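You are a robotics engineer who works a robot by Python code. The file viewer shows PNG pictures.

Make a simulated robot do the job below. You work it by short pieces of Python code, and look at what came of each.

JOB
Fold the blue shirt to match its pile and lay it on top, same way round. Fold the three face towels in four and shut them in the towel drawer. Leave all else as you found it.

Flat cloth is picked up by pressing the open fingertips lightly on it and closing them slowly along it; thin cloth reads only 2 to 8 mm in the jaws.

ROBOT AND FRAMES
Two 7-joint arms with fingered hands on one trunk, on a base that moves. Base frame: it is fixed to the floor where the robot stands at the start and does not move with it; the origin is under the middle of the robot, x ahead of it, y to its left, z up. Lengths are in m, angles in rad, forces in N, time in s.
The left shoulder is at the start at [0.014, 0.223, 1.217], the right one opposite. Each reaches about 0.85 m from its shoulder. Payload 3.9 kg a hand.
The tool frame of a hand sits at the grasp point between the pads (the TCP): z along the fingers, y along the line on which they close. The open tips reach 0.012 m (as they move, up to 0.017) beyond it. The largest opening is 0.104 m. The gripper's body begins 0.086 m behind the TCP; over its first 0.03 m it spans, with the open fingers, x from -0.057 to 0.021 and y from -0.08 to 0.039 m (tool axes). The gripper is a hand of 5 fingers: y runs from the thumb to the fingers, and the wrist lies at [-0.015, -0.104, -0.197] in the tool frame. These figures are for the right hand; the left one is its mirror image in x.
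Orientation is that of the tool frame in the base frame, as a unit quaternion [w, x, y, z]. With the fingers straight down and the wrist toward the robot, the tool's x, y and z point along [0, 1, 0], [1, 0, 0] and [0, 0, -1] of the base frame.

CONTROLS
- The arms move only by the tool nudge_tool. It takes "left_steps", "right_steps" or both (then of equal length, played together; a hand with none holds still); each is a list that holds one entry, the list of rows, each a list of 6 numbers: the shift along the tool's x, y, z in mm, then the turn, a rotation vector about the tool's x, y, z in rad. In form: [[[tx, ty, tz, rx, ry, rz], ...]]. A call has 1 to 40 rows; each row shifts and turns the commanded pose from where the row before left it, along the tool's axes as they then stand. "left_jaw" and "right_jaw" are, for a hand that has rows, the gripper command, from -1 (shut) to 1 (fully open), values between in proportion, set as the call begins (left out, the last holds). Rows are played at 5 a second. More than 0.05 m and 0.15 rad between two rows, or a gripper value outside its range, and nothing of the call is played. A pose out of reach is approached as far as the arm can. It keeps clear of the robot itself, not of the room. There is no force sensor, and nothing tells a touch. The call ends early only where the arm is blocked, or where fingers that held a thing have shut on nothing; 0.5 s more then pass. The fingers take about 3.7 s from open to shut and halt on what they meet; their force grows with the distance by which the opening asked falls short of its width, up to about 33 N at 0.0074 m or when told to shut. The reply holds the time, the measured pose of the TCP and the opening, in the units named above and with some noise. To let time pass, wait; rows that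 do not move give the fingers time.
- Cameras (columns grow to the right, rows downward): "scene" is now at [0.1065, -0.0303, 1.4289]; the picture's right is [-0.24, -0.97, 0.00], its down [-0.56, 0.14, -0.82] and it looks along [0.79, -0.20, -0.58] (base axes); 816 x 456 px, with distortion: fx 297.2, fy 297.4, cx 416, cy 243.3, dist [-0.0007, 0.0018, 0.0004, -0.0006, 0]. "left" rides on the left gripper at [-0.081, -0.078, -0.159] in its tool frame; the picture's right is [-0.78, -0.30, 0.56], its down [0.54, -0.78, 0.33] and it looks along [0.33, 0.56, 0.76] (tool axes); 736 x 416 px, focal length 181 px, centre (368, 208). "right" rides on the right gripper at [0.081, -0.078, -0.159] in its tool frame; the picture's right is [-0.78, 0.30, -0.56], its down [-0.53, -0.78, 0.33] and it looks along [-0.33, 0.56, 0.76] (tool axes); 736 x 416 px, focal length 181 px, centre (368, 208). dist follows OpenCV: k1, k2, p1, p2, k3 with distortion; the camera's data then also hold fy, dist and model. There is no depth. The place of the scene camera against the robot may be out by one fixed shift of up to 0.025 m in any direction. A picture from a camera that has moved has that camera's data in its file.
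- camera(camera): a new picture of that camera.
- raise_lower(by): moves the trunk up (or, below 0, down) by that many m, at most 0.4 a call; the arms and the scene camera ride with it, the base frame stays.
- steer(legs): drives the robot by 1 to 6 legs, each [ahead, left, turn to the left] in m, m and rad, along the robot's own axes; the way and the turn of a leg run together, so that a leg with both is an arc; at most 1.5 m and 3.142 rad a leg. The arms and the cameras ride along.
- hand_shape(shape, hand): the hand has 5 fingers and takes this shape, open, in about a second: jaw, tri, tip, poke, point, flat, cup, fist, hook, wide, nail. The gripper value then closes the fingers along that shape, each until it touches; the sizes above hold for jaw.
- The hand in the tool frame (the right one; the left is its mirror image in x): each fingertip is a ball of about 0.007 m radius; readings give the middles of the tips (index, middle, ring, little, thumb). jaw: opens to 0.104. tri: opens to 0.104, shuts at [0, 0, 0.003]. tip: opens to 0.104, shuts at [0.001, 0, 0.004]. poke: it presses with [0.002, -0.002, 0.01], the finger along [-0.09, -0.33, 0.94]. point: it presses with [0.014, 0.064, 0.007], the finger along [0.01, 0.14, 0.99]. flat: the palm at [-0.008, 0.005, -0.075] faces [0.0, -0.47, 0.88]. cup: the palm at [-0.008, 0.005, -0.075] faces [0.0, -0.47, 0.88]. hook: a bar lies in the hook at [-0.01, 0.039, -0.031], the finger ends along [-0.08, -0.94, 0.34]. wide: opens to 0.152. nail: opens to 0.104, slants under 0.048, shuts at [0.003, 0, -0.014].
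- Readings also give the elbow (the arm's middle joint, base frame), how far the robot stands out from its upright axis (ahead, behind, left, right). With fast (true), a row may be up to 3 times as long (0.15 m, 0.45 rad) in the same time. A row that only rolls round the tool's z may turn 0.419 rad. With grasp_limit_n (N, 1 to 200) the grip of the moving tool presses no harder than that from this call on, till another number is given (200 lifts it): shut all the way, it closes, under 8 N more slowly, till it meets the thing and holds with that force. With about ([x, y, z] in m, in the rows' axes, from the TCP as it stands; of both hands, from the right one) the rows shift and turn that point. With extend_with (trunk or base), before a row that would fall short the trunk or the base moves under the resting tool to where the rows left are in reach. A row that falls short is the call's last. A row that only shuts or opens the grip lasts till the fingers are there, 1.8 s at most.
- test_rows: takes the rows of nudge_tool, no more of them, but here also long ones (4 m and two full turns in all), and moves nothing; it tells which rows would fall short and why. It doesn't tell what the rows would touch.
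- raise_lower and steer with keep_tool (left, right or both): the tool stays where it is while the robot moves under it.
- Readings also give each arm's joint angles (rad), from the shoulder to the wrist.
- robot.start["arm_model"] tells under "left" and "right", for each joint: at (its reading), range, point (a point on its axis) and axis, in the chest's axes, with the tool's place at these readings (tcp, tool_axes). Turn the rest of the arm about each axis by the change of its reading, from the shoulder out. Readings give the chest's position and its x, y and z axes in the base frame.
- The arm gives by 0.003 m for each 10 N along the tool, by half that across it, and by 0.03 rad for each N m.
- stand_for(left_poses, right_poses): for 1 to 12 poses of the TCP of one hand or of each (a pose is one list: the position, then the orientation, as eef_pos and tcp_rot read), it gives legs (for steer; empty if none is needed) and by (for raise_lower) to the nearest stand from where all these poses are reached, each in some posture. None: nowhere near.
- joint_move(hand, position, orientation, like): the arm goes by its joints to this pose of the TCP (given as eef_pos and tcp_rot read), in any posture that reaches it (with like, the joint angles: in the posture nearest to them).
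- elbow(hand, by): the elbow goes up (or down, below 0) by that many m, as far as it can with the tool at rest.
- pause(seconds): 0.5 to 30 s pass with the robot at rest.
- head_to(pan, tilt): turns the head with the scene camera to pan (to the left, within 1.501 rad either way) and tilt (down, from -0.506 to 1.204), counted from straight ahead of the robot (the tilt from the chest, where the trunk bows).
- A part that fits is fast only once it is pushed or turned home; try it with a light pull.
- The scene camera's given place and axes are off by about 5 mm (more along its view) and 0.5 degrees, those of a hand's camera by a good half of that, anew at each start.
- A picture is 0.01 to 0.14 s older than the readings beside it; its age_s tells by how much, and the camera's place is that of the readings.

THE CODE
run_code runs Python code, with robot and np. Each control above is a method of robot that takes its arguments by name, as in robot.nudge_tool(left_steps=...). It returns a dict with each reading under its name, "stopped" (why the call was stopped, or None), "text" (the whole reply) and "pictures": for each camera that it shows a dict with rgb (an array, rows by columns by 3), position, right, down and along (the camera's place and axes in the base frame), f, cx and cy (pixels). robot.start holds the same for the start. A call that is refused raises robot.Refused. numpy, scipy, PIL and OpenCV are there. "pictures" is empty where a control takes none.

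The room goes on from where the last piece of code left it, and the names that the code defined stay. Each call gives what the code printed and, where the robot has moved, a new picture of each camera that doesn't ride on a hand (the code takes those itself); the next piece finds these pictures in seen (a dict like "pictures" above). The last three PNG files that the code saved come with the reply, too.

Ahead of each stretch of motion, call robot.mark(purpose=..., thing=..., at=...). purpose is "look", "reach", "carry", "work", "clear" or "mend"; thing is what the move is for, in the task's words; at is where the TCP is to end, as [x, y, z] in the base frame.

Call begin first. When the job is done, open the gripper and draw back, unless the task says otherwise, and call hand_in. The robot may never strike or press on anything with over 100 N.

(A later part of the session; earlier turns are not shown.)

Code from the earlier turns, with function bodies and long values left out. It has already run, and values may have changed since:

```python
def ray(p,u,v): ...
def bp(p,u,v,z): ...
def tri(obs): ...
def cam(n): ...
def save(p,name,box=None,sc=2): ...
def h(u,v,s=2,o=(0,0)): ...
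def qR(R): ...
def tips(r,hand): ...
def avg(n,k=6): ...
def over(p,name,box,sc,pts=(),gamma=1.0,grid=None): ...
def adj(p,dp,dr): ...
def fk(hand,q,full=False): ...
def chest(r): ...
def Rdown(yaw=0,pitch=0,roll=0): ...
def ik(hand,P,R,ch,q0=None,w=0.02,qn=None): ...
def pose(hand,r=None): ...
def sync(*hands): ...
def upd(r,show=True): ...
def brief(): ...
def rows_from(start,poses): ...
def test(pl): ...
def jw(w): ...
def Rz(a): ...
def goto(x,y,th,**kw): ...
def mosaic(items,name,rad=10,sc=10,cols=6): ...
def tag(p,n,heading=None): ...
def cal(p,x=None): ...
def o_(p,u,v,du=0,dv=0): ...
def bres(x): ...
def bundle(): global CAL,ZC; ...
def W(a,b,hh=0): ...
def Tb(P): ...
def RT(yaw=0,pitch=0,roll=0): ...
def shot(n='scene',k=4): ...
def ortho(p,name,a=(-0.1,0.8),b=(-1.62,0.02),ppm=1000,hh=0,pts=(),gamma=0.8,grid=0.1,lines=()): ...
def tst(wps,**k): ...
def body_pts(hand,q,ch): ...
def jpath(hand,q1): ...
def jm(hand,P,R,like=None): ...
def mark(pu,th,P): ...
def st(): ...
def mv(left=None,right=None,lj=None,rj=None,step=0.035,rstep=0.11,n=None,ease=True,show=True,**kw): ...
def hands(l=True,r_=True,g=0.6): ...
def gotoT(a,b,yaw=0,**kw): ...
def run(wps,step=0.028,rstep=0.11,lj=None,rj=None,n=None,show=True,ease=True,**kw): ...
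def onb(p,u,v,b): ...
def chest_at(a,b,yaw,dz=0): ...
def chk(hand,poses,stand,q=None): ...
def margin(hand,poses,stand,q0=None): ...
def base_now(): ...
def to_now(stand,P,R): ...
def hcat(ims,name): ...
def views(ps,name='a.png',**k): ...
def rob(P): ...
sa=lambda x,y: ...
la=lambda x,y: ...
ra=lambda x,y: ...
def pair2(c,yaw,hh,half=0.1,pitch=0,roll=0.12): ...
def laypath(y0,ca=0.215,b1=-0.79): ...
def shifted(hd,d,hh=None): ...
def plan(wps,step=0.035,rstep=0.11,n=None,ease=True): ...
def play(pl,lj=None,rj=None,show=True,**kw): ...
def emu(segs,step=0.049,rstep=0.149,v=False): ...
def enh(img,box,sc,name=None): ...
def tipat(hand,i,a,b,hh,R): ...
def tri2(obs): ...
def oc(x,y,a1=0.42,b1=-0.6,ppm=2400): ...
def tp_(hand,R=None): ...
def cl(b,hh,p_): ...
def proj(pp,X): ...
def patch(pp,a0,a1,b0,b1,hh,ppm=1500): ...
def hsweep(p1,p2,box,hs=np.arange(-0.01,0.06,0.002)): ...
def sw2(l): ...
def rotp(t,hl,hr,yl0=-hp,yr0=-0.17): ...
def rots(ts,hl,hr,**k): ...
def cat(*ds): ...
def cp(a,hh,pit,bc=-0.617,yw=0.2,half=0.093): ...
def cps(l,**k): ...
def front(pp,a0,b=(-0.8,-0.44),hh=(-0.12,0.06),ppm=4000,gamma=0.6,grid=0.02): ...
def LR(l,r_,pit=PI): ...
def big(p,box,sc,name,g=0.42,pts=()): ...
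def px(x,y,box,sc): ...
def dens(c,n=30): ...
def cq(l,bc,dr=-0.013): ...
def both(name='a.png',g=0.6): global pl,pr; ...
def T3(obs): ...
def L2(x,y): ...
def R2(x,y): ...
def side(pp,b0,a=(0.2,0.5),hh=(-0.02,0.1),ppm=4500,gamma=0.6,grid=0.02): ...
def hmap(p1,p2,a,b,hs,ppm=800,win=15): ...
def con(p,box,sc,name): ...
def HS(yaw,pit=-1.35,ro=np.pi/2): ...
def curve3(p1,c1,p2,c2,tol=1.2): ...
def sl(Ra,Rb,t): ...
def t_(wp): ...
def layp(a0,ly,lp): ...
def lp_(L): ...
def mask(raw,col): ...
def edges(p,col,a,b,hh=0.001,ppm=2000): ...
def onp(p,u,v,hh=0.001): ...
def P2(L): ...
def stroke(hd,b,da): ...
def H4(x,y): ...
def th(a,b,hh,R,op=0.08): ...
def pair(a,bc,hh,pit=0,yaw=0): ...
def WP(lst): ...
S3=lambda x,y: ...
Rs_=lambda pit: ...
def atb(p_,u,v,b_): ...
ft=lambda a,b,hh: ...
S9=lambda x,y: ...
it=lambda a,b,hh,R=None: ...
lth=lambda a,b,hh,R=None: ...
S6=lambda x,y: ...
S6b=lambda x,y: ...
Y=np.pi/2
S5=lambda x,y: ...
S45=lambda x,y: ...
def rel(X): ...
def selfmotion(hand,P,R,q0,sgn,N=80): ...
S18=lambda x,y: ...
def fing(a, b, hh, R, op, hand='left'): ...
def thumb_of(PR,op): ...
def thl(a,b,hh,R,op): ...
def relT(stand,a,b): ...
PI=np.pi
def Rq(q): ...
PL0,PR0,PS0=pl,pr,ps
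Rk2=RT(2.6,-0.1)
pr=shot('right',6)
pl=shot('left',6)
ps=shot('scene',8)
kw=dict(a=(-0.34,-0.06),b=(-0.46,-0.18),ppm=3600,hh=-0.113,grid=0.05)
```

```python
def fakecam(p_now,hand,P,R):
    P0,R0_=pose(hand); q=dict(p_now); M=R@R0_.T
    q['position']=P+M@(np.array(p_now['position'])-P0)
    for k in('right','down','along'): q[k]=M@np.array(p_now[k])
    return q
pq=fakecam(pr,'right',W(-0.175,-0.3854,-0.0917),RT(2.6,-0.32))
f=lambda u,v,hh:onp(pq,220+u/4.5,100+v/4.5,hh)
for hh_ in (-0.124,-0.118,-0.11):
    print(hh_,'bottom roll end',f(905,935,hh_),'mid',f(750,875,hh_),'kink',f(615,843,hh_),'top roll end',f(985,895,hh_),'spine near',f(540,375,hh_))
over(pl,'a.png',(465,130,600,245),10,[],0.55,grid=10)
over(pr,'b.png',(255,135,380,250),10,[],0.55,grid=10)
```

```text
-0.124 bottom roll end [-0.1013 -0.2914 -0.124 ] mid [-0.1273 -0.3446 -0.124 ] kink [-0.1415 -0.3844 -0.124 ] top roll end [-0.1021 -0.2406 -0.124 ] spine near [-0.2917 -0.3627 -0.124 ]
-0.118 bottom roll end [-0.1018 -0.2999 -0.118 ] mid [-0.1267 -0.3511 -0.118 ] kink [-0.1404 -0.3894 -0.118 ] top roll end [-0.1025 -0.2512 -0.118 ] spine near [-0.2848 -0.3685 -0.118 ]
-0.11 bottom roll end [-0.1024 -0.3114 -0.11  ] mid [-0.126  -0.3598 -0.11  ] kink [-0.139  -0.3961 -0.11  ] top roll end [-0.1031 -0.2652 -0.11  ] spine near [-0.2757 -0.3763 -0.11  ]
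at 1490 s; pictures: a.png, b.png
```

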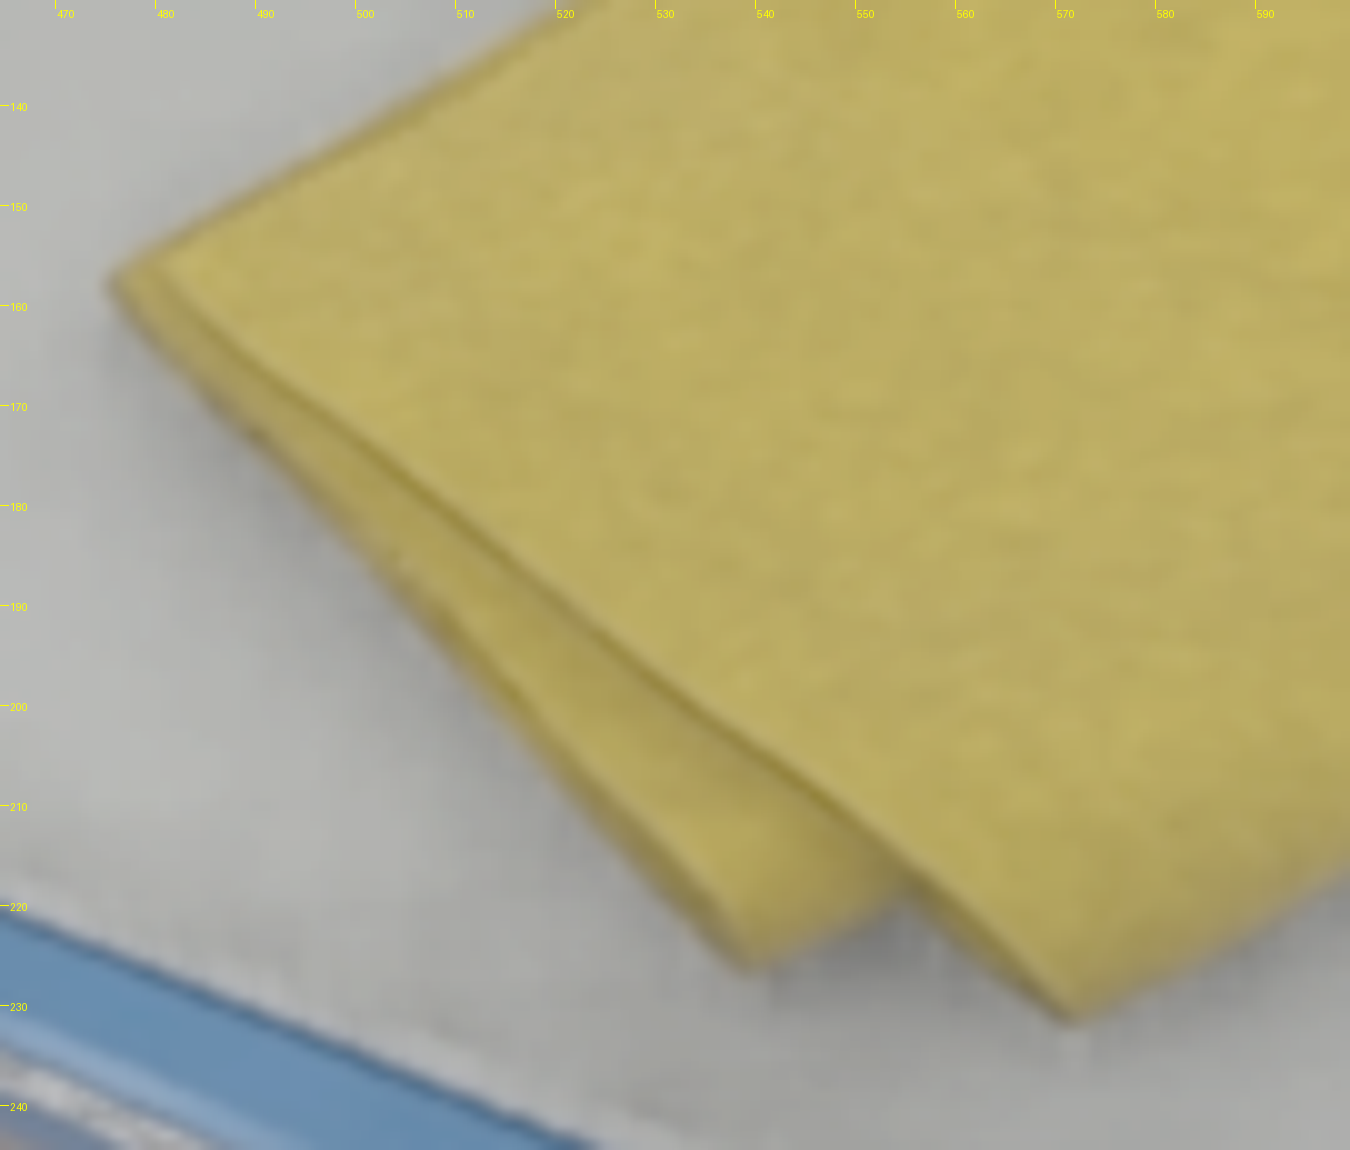

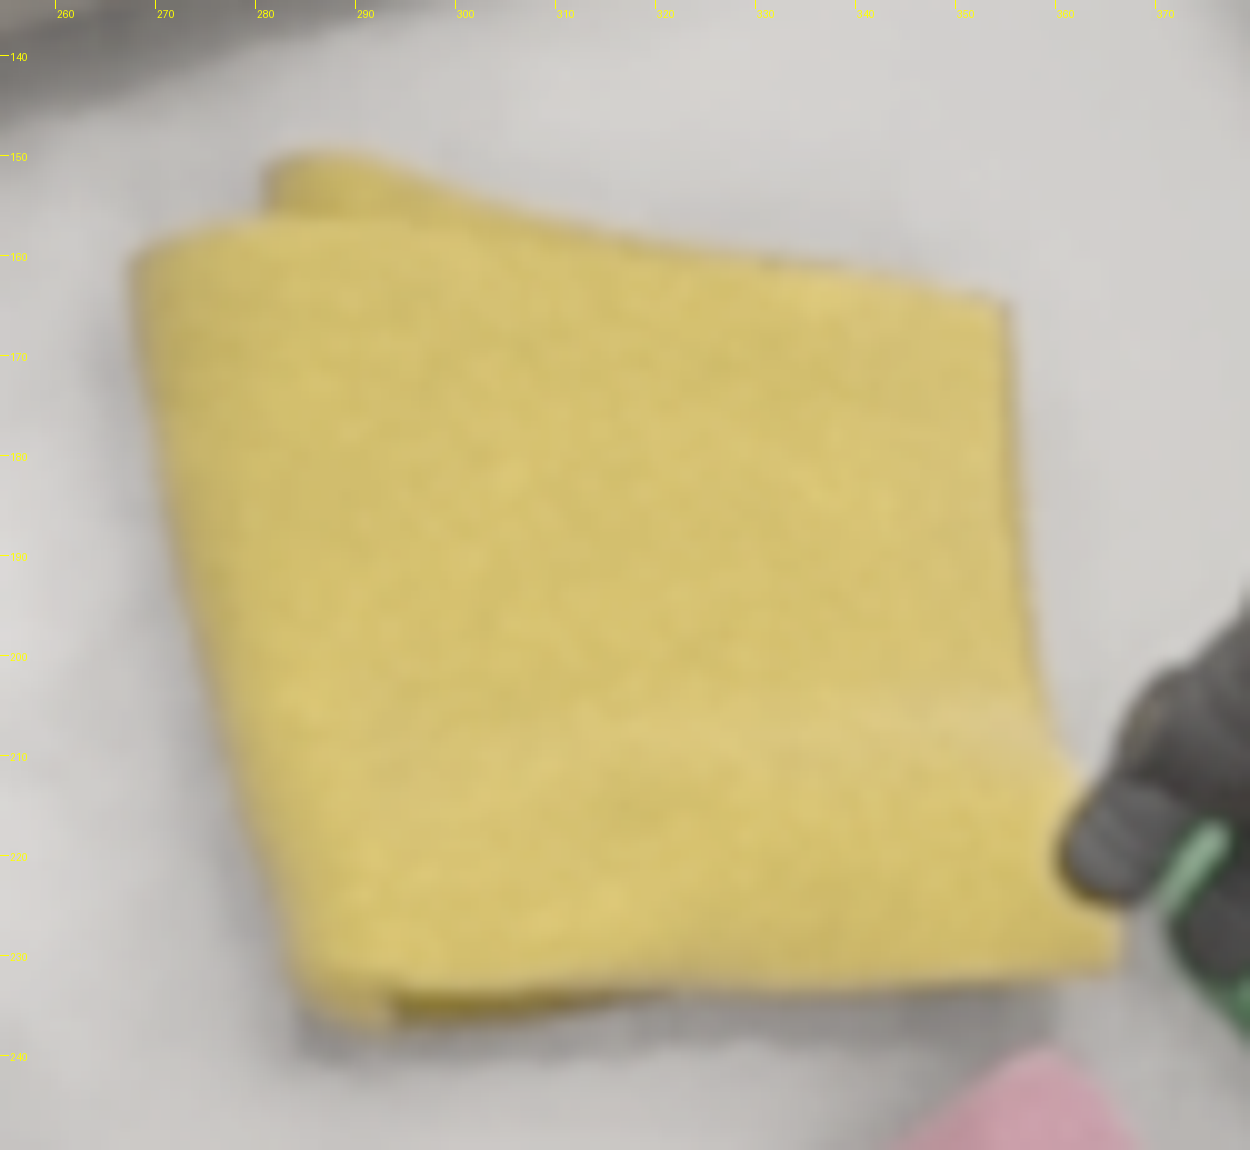

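```python
pq=fakecam(pr,'right',W(-0.1213,-0.3879,-0.0949),RT(PI,0.88))
print('green top roll end',T3([(PL0,487,92.8),(pq,365,373.5)]))
print('green bottom roll end',T3([(PL0,492.5,104),(pq,357,355)]))
print('pink roll end',T3([(PL0,400+385/3,357/3),(pq,150+815/4,100+905/4)]))
print('yellow roll end',T3([(pl,575.5,88),(pr,366.5,231)]))
over(pl,'a.png',(440,0,736,130),5,[],0.6,grid=20)
```

```text
green top roll end (array([ 0.044, -0.262, -0.082]), [[-0.4, 1.1], [-0.7, 1.3]])
green bottom roll end (array([ 0.045, -0.27 , -0.107]), [[0.4, -1.0], [0.7, -1.1]])
pink roll end (array([-0.013, -0.322, -0.096]), [[-0.3, 0.6], [-0.4, 0.6]])
yellow roll end (array([-0.089, -0.305, -0.094]), [[0.5, 0.6], [0.6, -0.1]])
at 1490 s; pictures: a.png
```

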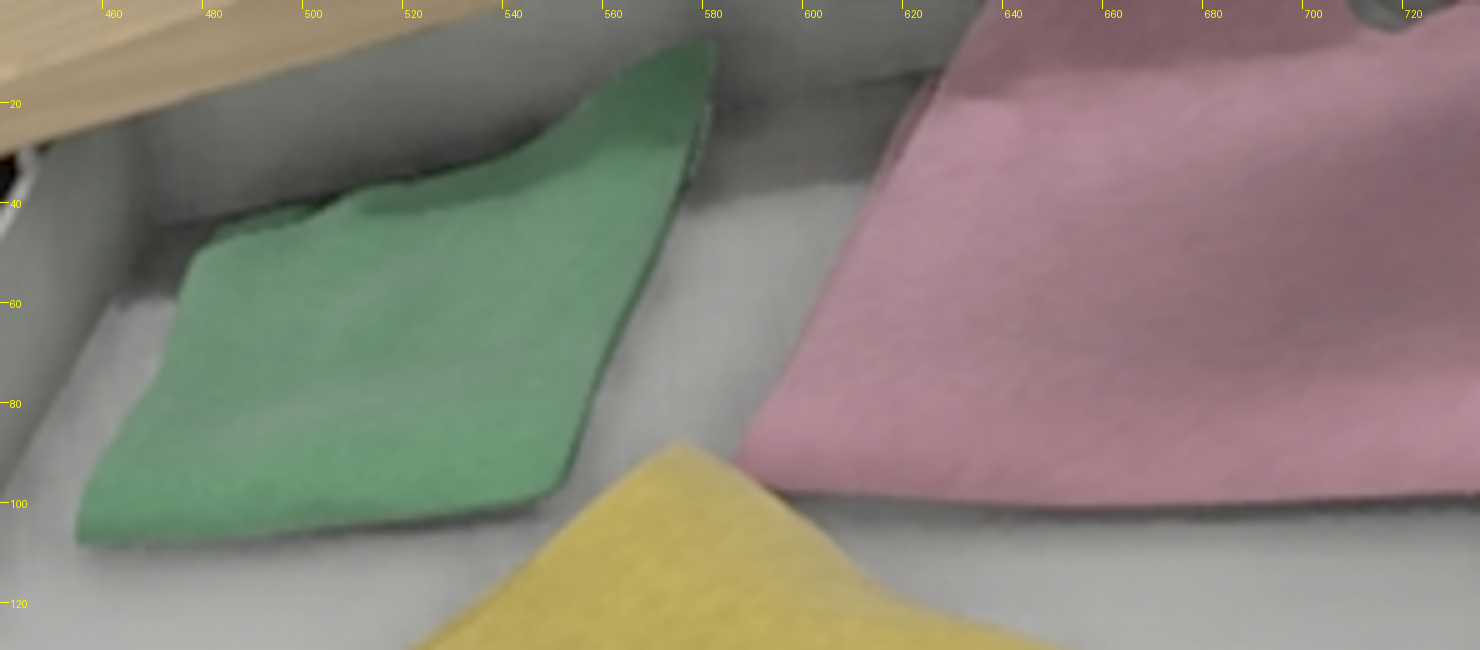

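```python
sync()
w1=[(W(-0.165,-0.34,-0.03),RT(1.8,0.02)),(W(-0.187,-0.33,-0.08),RT(1.72,0)),(W(-0.187,-0.33,-0.1042),RT(1.72,0))]
w2=[(W(-0.207,-0.345,-0.1042),RT(1.95,0)),(W(-0.222,-0.376,-0.1042),RT(2.25,0))]
print(t_({'right':w1+w2}))
mark('reach','yellow face towel',w1[-1][0])
run({'right':w1},step=0.02,rj=0.002)
```

```text
(14, 'every row is in reach')
t 1492.2
left T [-0.4125 -0.226   0.0498] err [-0.3 -0.1  0. ] rot [ 0.002 -0.001 -0.   ] w 0.0632 tips h [46.2, 45.2, 49.7, 62.8, 47.1]
right T [-0.1872 -0.3298 -0.1029] err [-0.2  0.2  1.3] rot [-0.002 -0.002  0.   ] w 0.0 tips h [-107.4, -105.5, -103.8, -90.6, -102.5]
at 1492 s; pictures: scene
```

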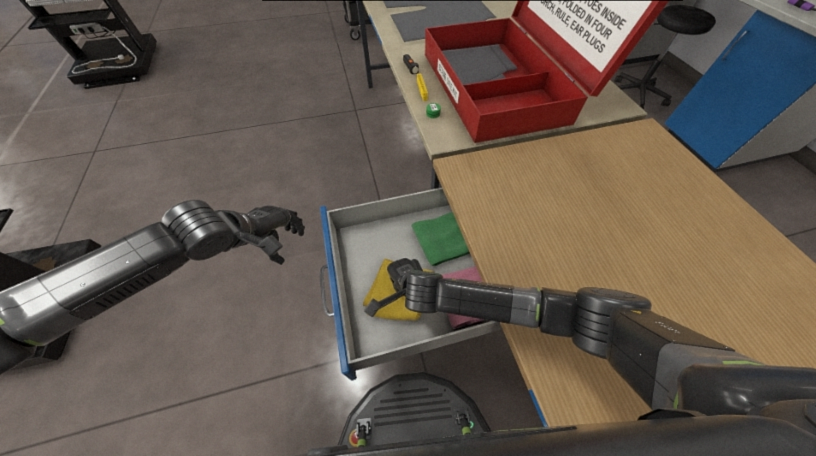

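```python
mark('carry','yellow face towel',w2[-1][0])
run({'right':w2},step=0.012,rstep=0.07)
pr=shot('right',4); over(pr,'a.png',(200,100,480,360),4.5,[],0.7)
pl=shot('left',4); over(pl,'b.png',(440,40,736,300),4.5,[],0.7,grid=20)
ps=shot('scene',5); ortho(ps,'c.png',a=(-0.4,0.1),b=(-0.55,-0.03),ppm=2000,hh=-0.116,grid=0.05)
```

```text
t 1494.8
left T [-0.4126 -0.2258  0.05  ] err [-0.4  0.1  0.2] rot [ 0.002 -0.001 -0.   ] w 0.0632 tips h [46.4, 45.4, 49.9, 63.0, 47.3]
right T [-0.2222 -0.3754 -0.1024] err [-0.2  0.6  1.8] rot [ 0.001 -0.002 -0.004] w 0.0 tips h [-106.9, -106.7, -101.9, -90.1, -103.3]
at 1495 s; pictures: scene, a.png, b.png, c.png
```

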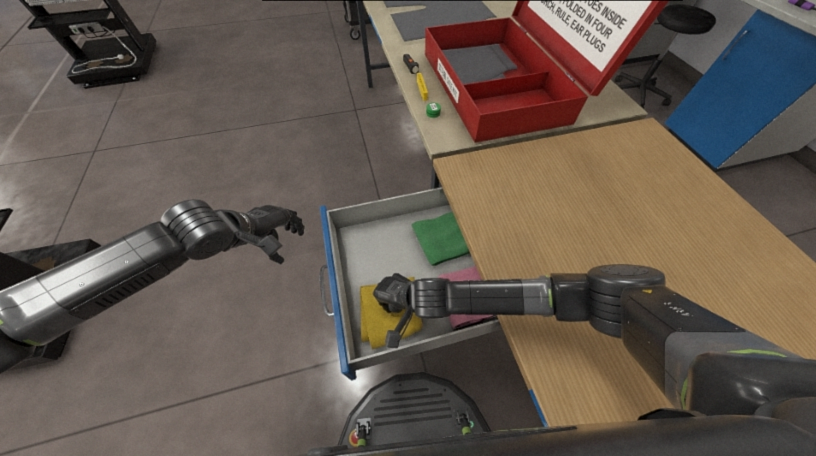

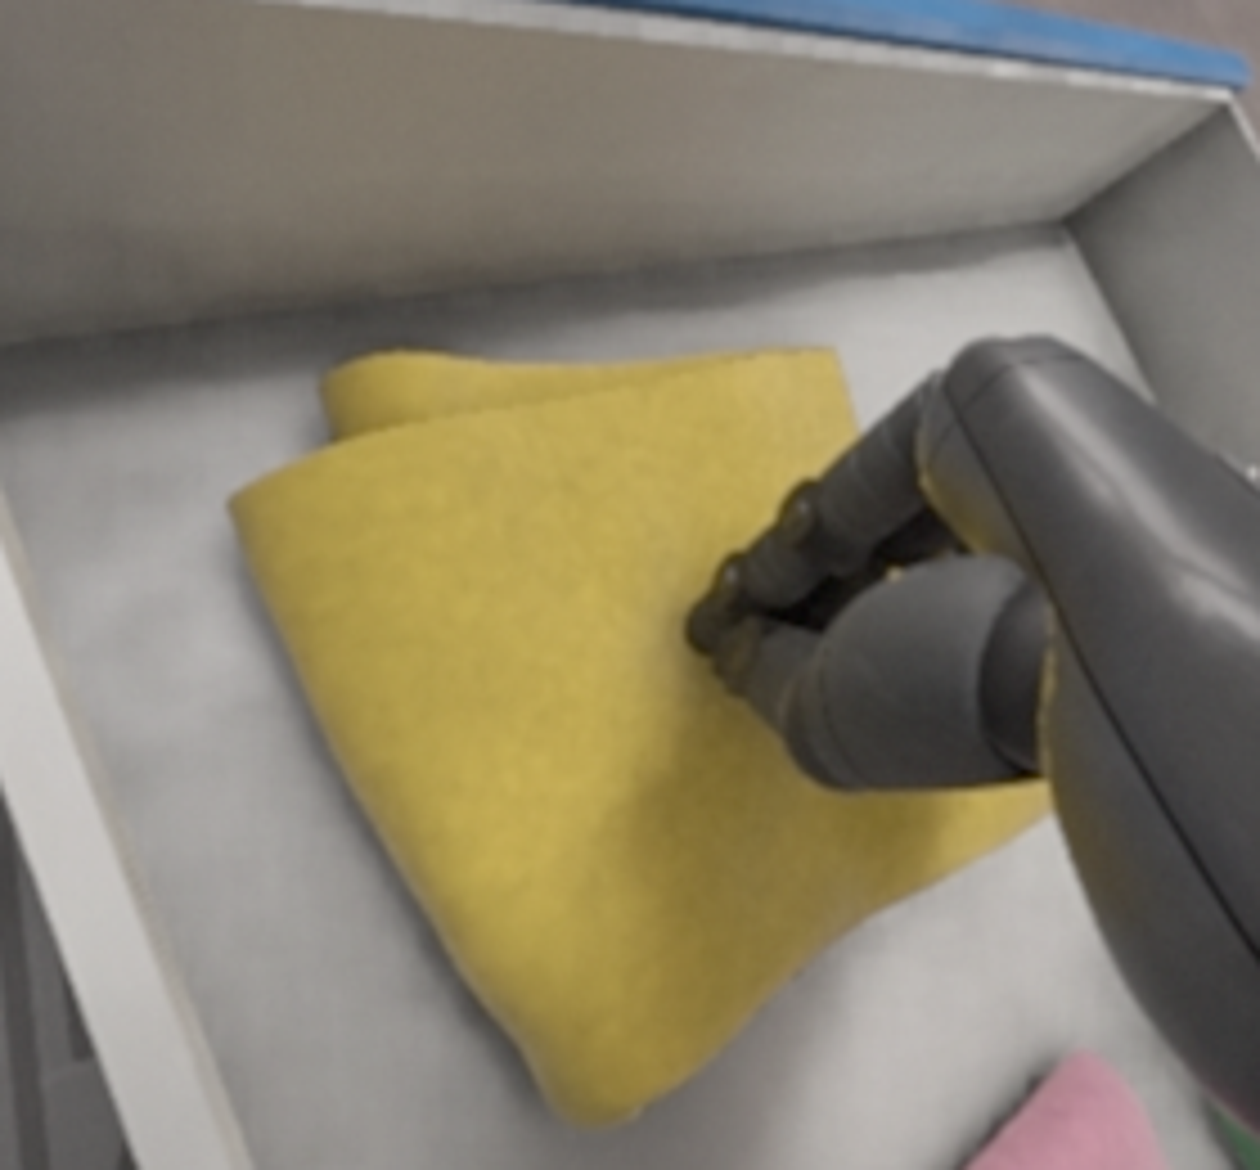

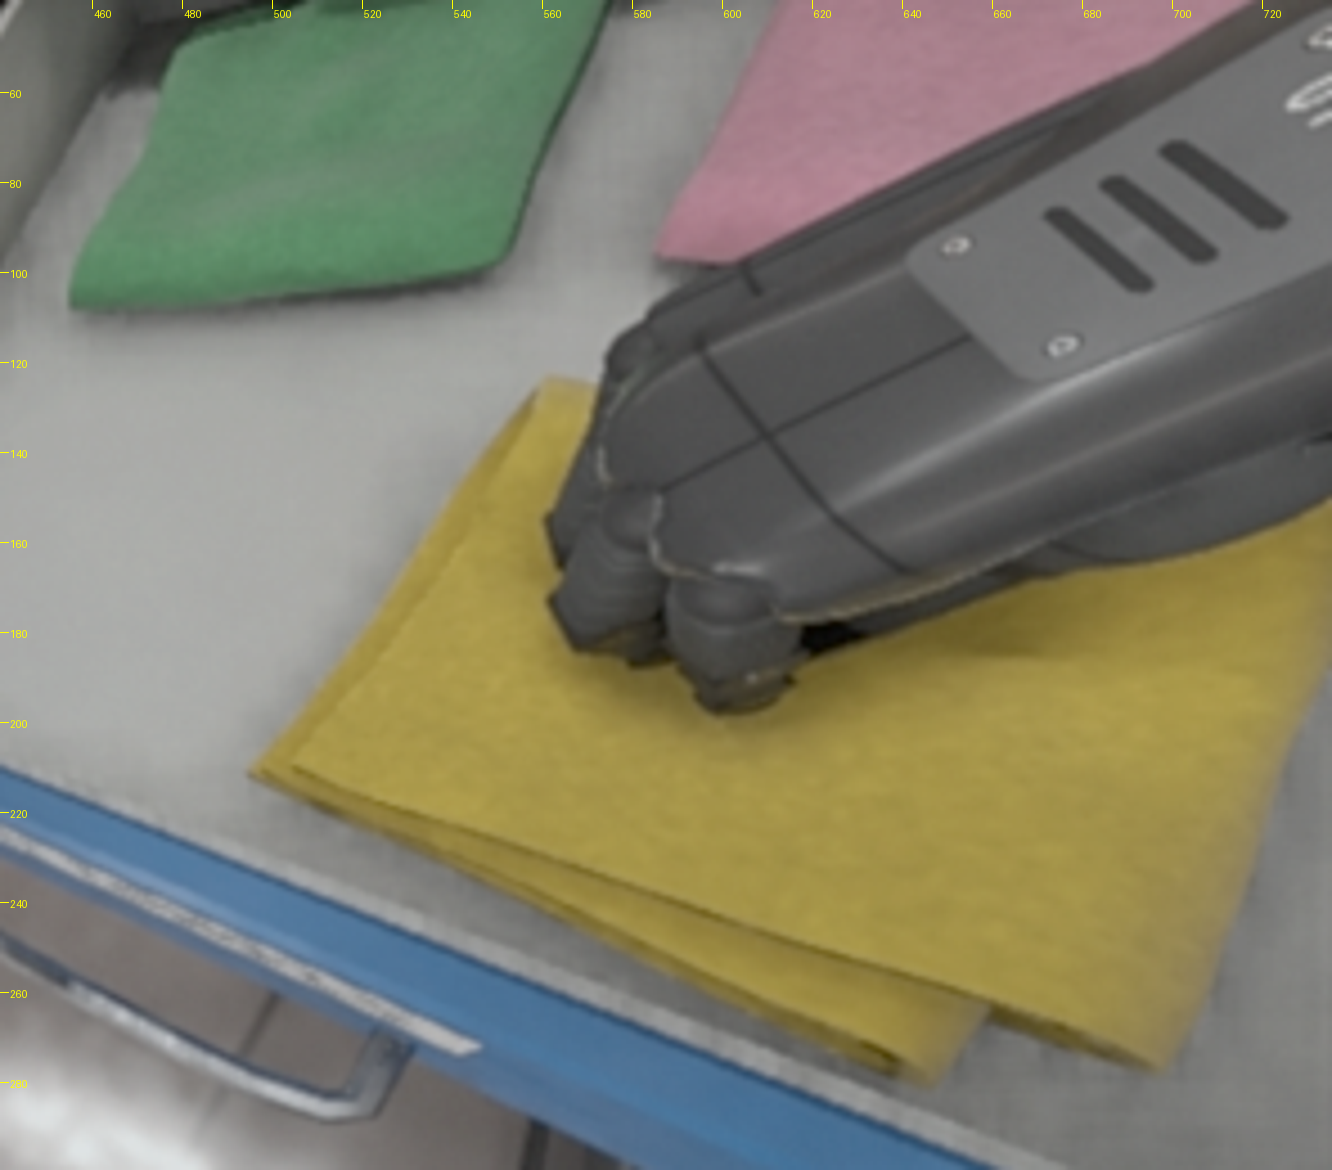

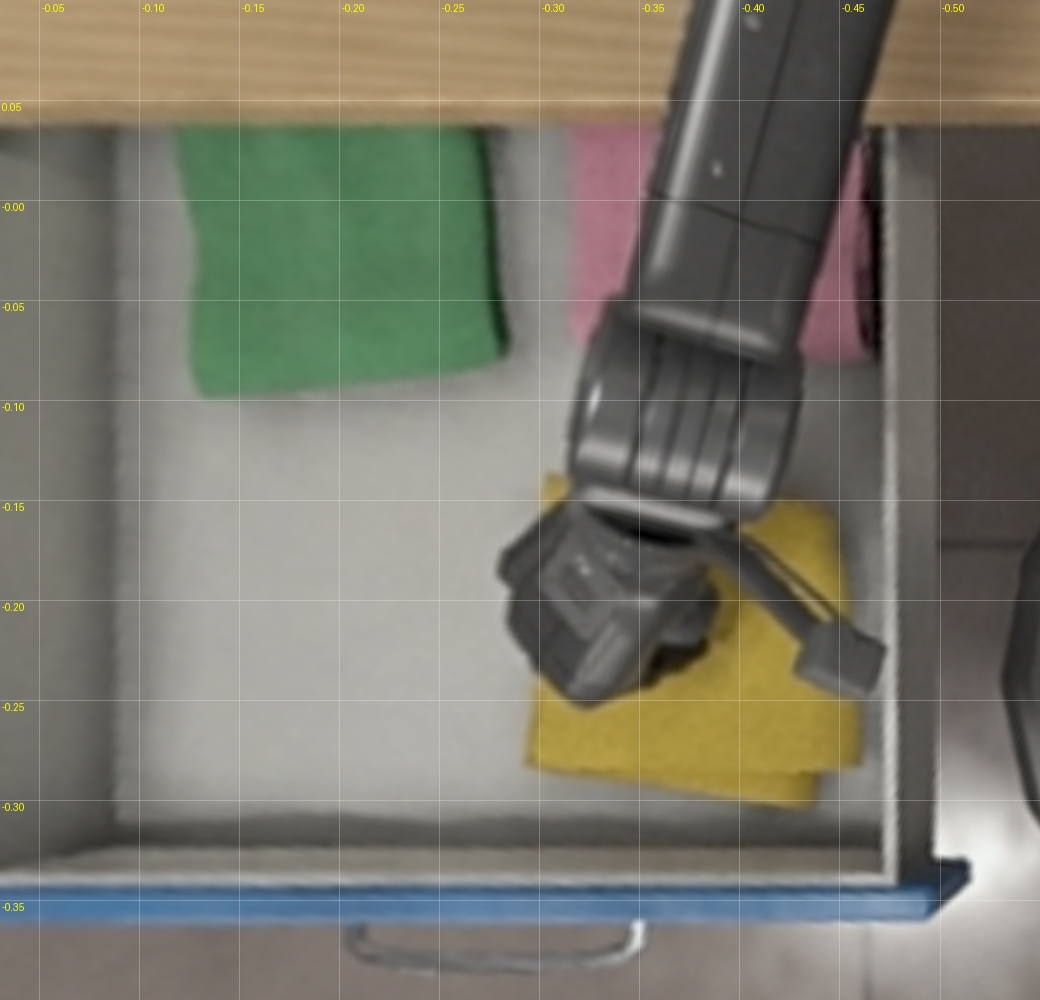

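```python
wr=[(W(-0.215,-0.378,-0.03),RT(2.25,0)),(W(-0.08,-0.42,0.08),RT(2.25,0)),(W(0.08,-0.47,0.11),RT(2.3,0)),(W(0.10,-0.48,0.115),RT(2.3,0))]
wl=[(W(-0.40,-0.222,0.052),RT(0.95,0)),(W(-0.27,-0.205,0.04),RT(1.25,0)),(W(-0.075,-0.205,-0.05),RT(Y,0)),(W(-0.048,-0.207,-0.088),RT(Y,0))]
print(t_({'left':wl,'right':wr}))
print(t_({'left':wl+[(W(-0.048,-0.207,-0.104),RT(Y,0)),(W(-0.2,-0.19,-0.104),RT(Y,0)),(W(-0.11,-0.23,-0.104),RT(Y,0))],'right':wr+[wr[-1]]*3}))
```

```text
(20, "left hand would fall short: row 20 (row 20: the arm would meet the robot's body; short by 0.01 m and 0.0 rad; the last pose is in reach with the trunk moved by -0.1 m")
(30, "left hand would fall short: row 19, 20 (row 19: the arm would meet the robot's body; short by 0.006 m and 0.0 rad; another posture of the arm reaches the last pose")
at 1495 s; pictures: scene
```

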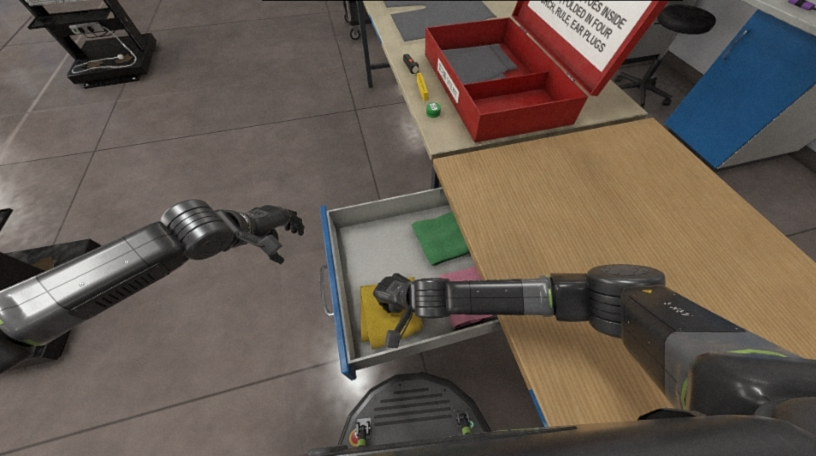

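```python
Rg2=RT(2.25,0.55)
wr=[(W(-0.215,-0.372,-0.06),RT(2.25,0.08)),(W(-0.12,-0.24,-0.055),RT(2.25,0.45)),fing(-0.062,-0.205,-0.088,Rg2,0.0),fing(-0.06,-0.205,-0.1088,Rg2,0.0)]
w3=[fing(-0.2,-0.185,-0.1088,Rg2,0.0)]
print(t_({'right':wr}),t_({'right':wr+w3}))
Rg3=RT(2.1,0.4)
wr3=[(W(-0.215,-0.372,-0.06),RT(2.22,0.08)),(W(-0.12,-0.24,-0.055),RT(2.1,0.35)),fing(-0.067,-0.205,-0.088,Rg3,0.0),fing(-0.065,-0.205,-0.1088,Rg3,0.0),fing(-0.2,-0.185,-0.1088,Rg3,0.0)]
print(t_({'right':wr3}))
```

```text
(13, 'right hand would fall short: row 12, 13 (row 12: the arm is stretched; short by 0.006 m and 0.0 rad; the last pose is in reach with the trunk moved by -0.1 m') (18, 'right hand would fall short: row 12, 14, 15, 16, 17, 18 (row 12: the arm is stretched; short by 0.017 m and 0.0 rad; the last pose is in reach with the trunk moved by -0.15 m')
(17, 'right hand would fall short: row 16, 17 (row 16: the arm is stretched; short by 0.032 m and 0.0 rad; the last pose is in reach with the trunk moved by -0.1 m')
at 1495 s; pictures: scene
```

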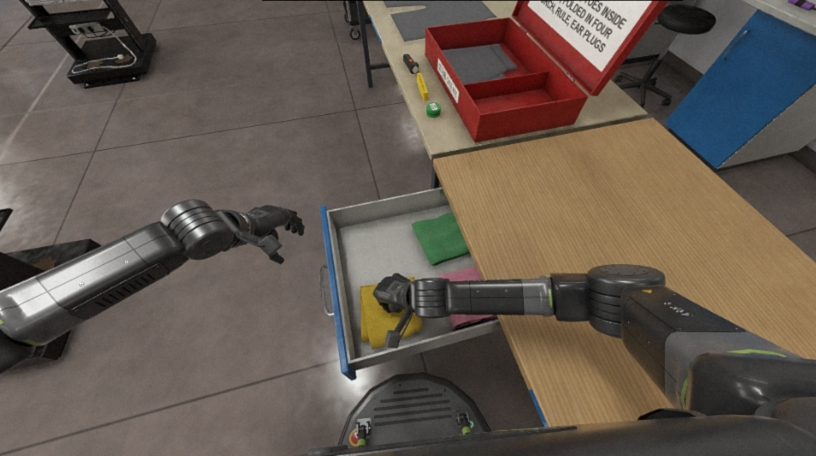

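```python
wr=[(W(-0.215,-0.378,-0.03),RT(2.25,0)),(W(-0.08,-0.42,0.08),RT(2.25,0)),(W(0.08,-0.47,0.11),RT(2.3,0)),(W(0.10,-0.48,0.115),RT(2.3,0))]
for yy in (1.3,1.1,0.9):
    wl=[(W(-0.40,-0.222,0.052),RT(1.0,0)),(W(-0.27,-0.205,0.04),RT(yy,0)),(W(-0.085,-0.205,-0.05),RT(yy,0)),(W(-0.062,-0.207,-0.088),RT(yy,0))]
    print(yy,t_({'left':wl+[(W(-0.062,-0.207,-0.104),RT(yy,0)),(W(-0.2,-0.19,-0.104),RT(yy,0)),(W(-0.10,-0.24,-0.104),RT(Y,0))],'right':wr+[wr[-1]]*3}))
```

```text
1.3 (30, 'every row is in reach')
1.1 (30, 'every row is in reach')
0.9 (32, 'every row is in reach')
at 1495 s; pictures: scene
```

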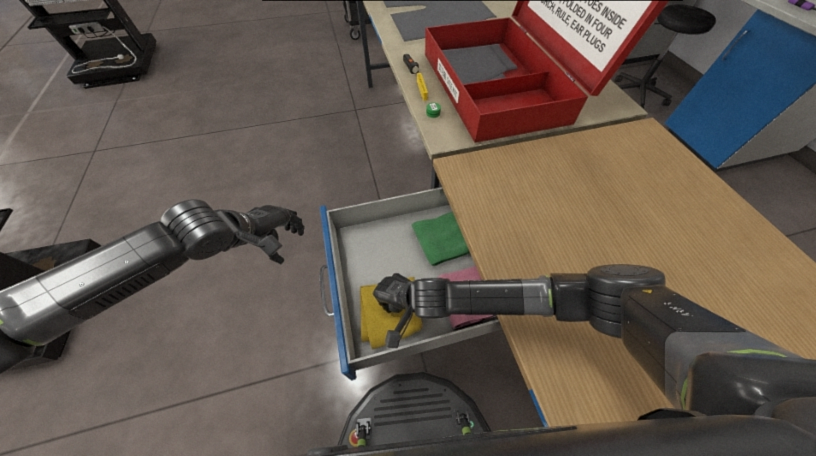

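```python
yy=1.3
wl=[(W(-0.40,-0.222,0.052),RT(1.0,0)),(W(-0.27,-0.205,0.04),RT(yy,0)),(W(-0.08,-0.205,-0.05),RT(yy,0)),(W(-0.057,-0.207,-0.088),RT(yy,0)),(W(-0.057,-0.207,-0.1036),RT(yy,0))]
mark('reach','green face towel',wl[-1][0])
run({'left':wl,'right':wr+[wr[-1]]},step=0.03,lj=0.002,rj=0.05)
mark('carry','green face towel',W(-0.215,-0.187,-0.1036))
run({'left':[(W(-0.215,-0.187,-0.1036),RT(yy-0.06,0))]},step=0.016)
pl=shot('left',4); over(pl,'a.png',(300,60,640,380),4,[],0.7)
pr=shot('right',4); over(pr,'b.png',(230,20,460,200),5,[],0.7,grid=20)
ortho(pl,'c.png',a=(-0.33,-0.03),b=(-0.37,-0.07),ppm=3300,hh=-0.113,grid=0.05)
```

```text
t 1499.9
left T [-0.0552 -0.207  -0.103 ] err [ 1.8 -0.   0.6] rot [-0.002 -0.002 -0.003] w 0.0 tips h [-106.0, -105.3, -104.0, -91.4, -102.8]
right T [ 0.1007 -0.4791  0.1149] err [ 0.7  0.9 -0.1] rot [ 0.001  0.003 -0.005] w 0.0491 tips h [111.0, 110.6, 114.3, 127.7, 111.3]
t 1503.5
left T [-0.2139 -0.1874 -0.1023] err [ 1.1 -0.4  1.3] rot [ 0.004 -0.003 -0.   ] w 0.0 tips h [-105.3, -104.6, -103.2, -90.6, -102.1]
right T [ 0.1006 -0.4792  0.115 ] err [0.6 0.8 0. ] rot [ 0.001  0.003 -0.006] w 0.0491 tips h [111.1, 110.7, 114.4, 127.8, 111.4]
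at 1510 s; pictures: scene, a.png, b.png, c.png
```

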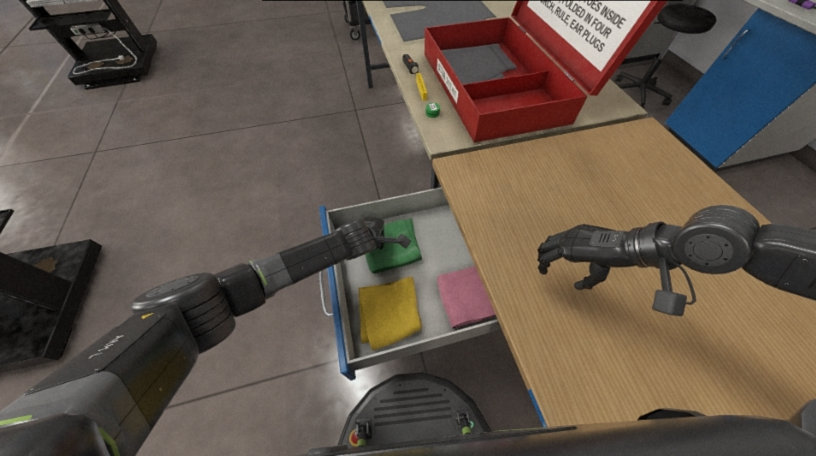

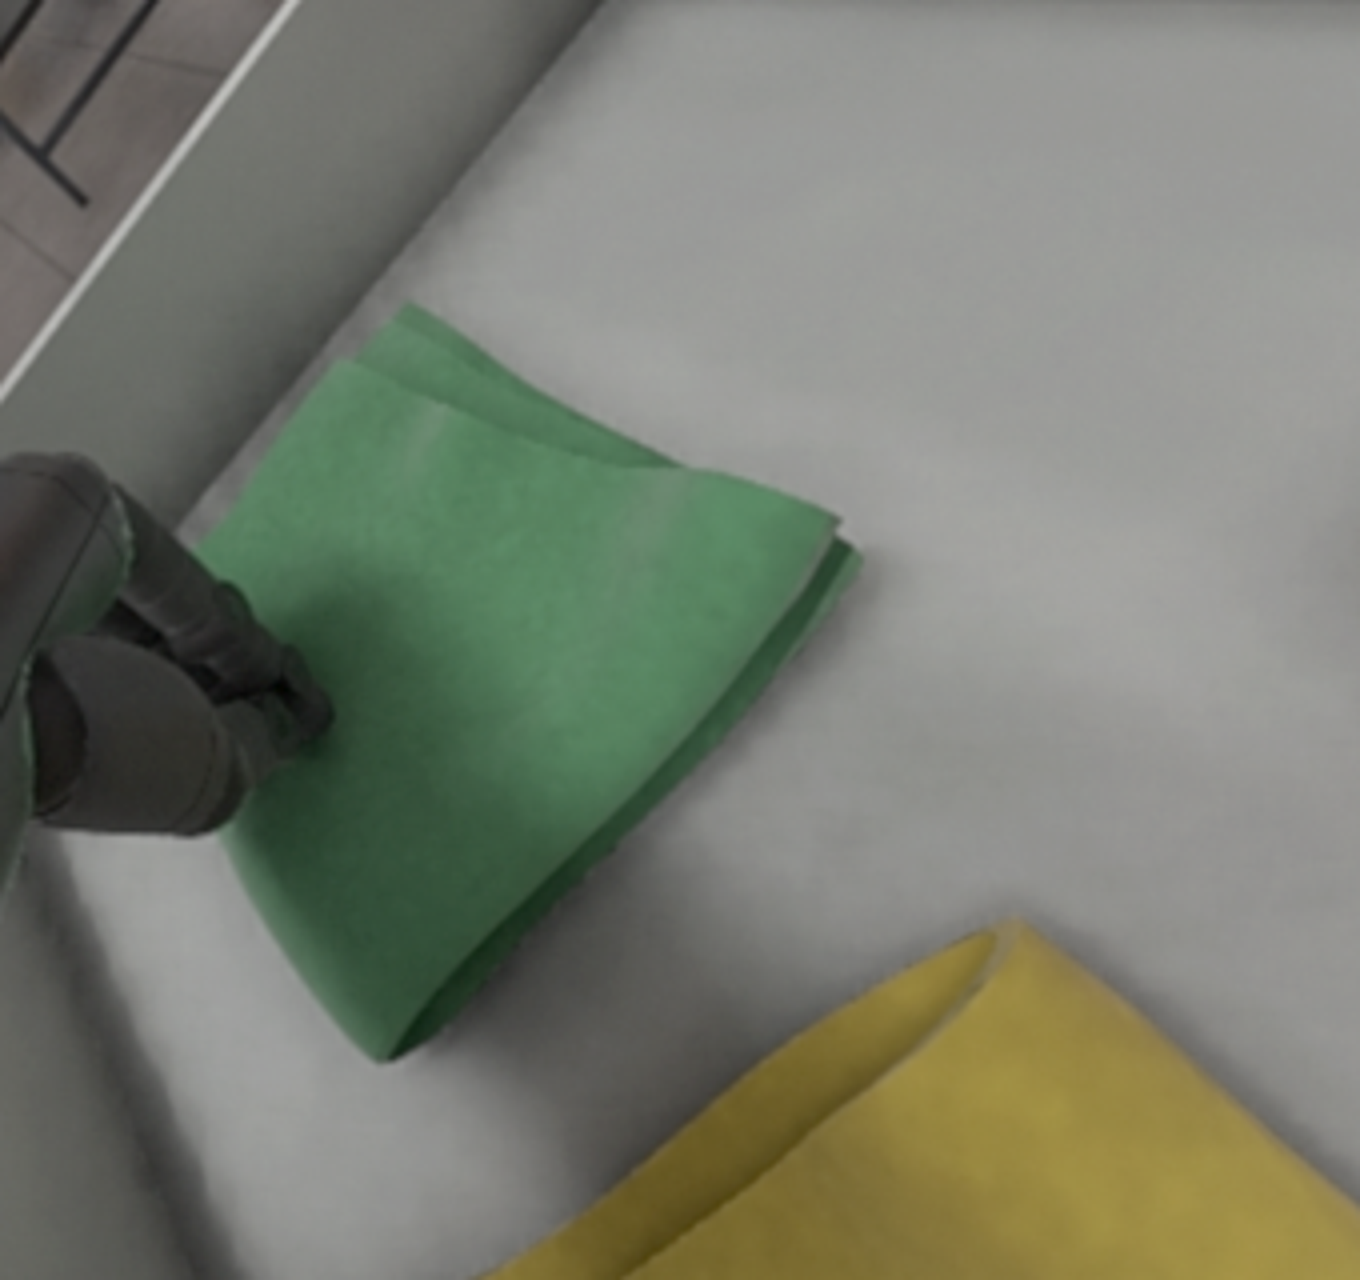

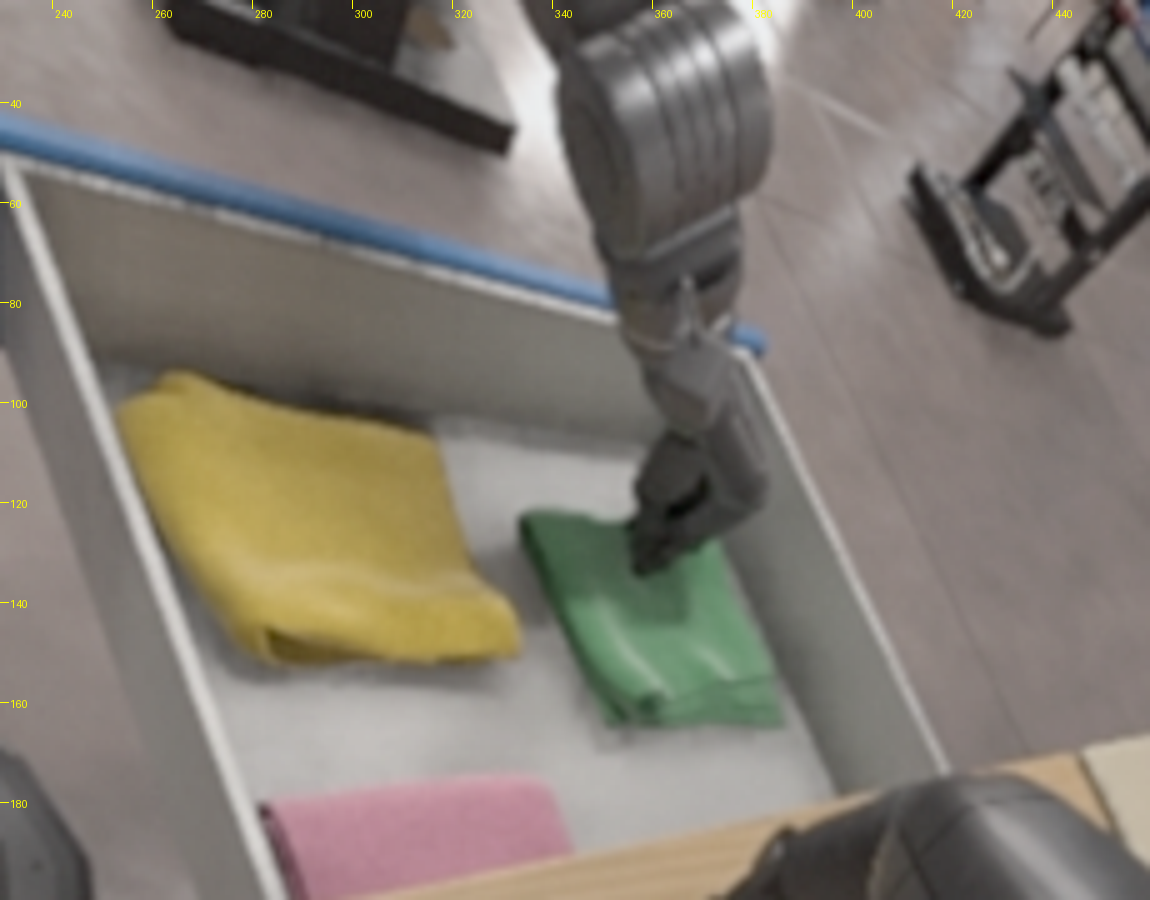

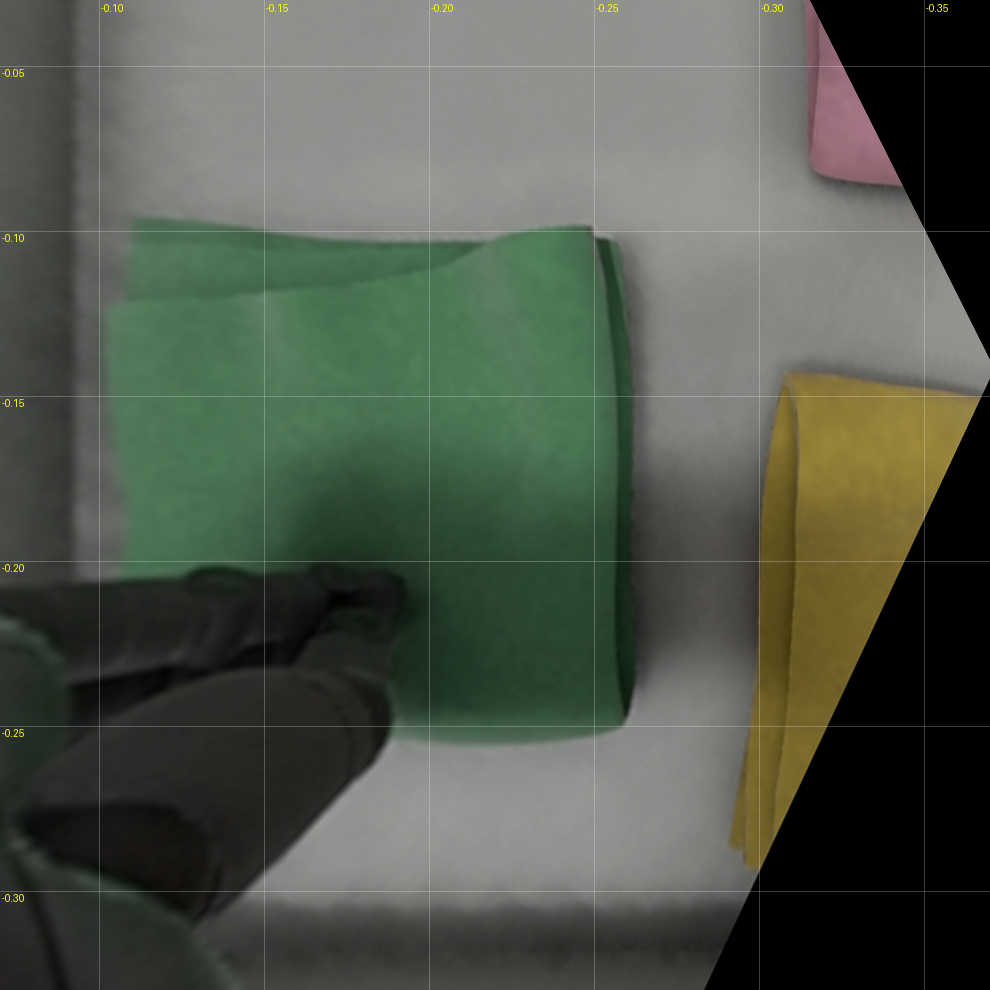

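```python
pl=shot('left',8)
over(pl,'a.png',(340,270,640,416),5,[],0.6,grid=20)
pr=shot('right',8); over(pr,'b.png',(325,110,400,175),16,[],0.7,grid=10)
print(Tb(pl['position']),Tb(pr['position']))
print('green top roll end',T3([(pl,300+838/4,60+520/4),(pr,356.5,158.5)]))
```

```text
[-0.1642 -0.2904  0.0576] [ 0.091  -0.5872  0.2699]
green top roll end (array([-0.11 , -0.256, -0.086]), [[0.0, 0.2], [0.1, 0.0]])
at 1522 s; pictures: a.png, b.png
```

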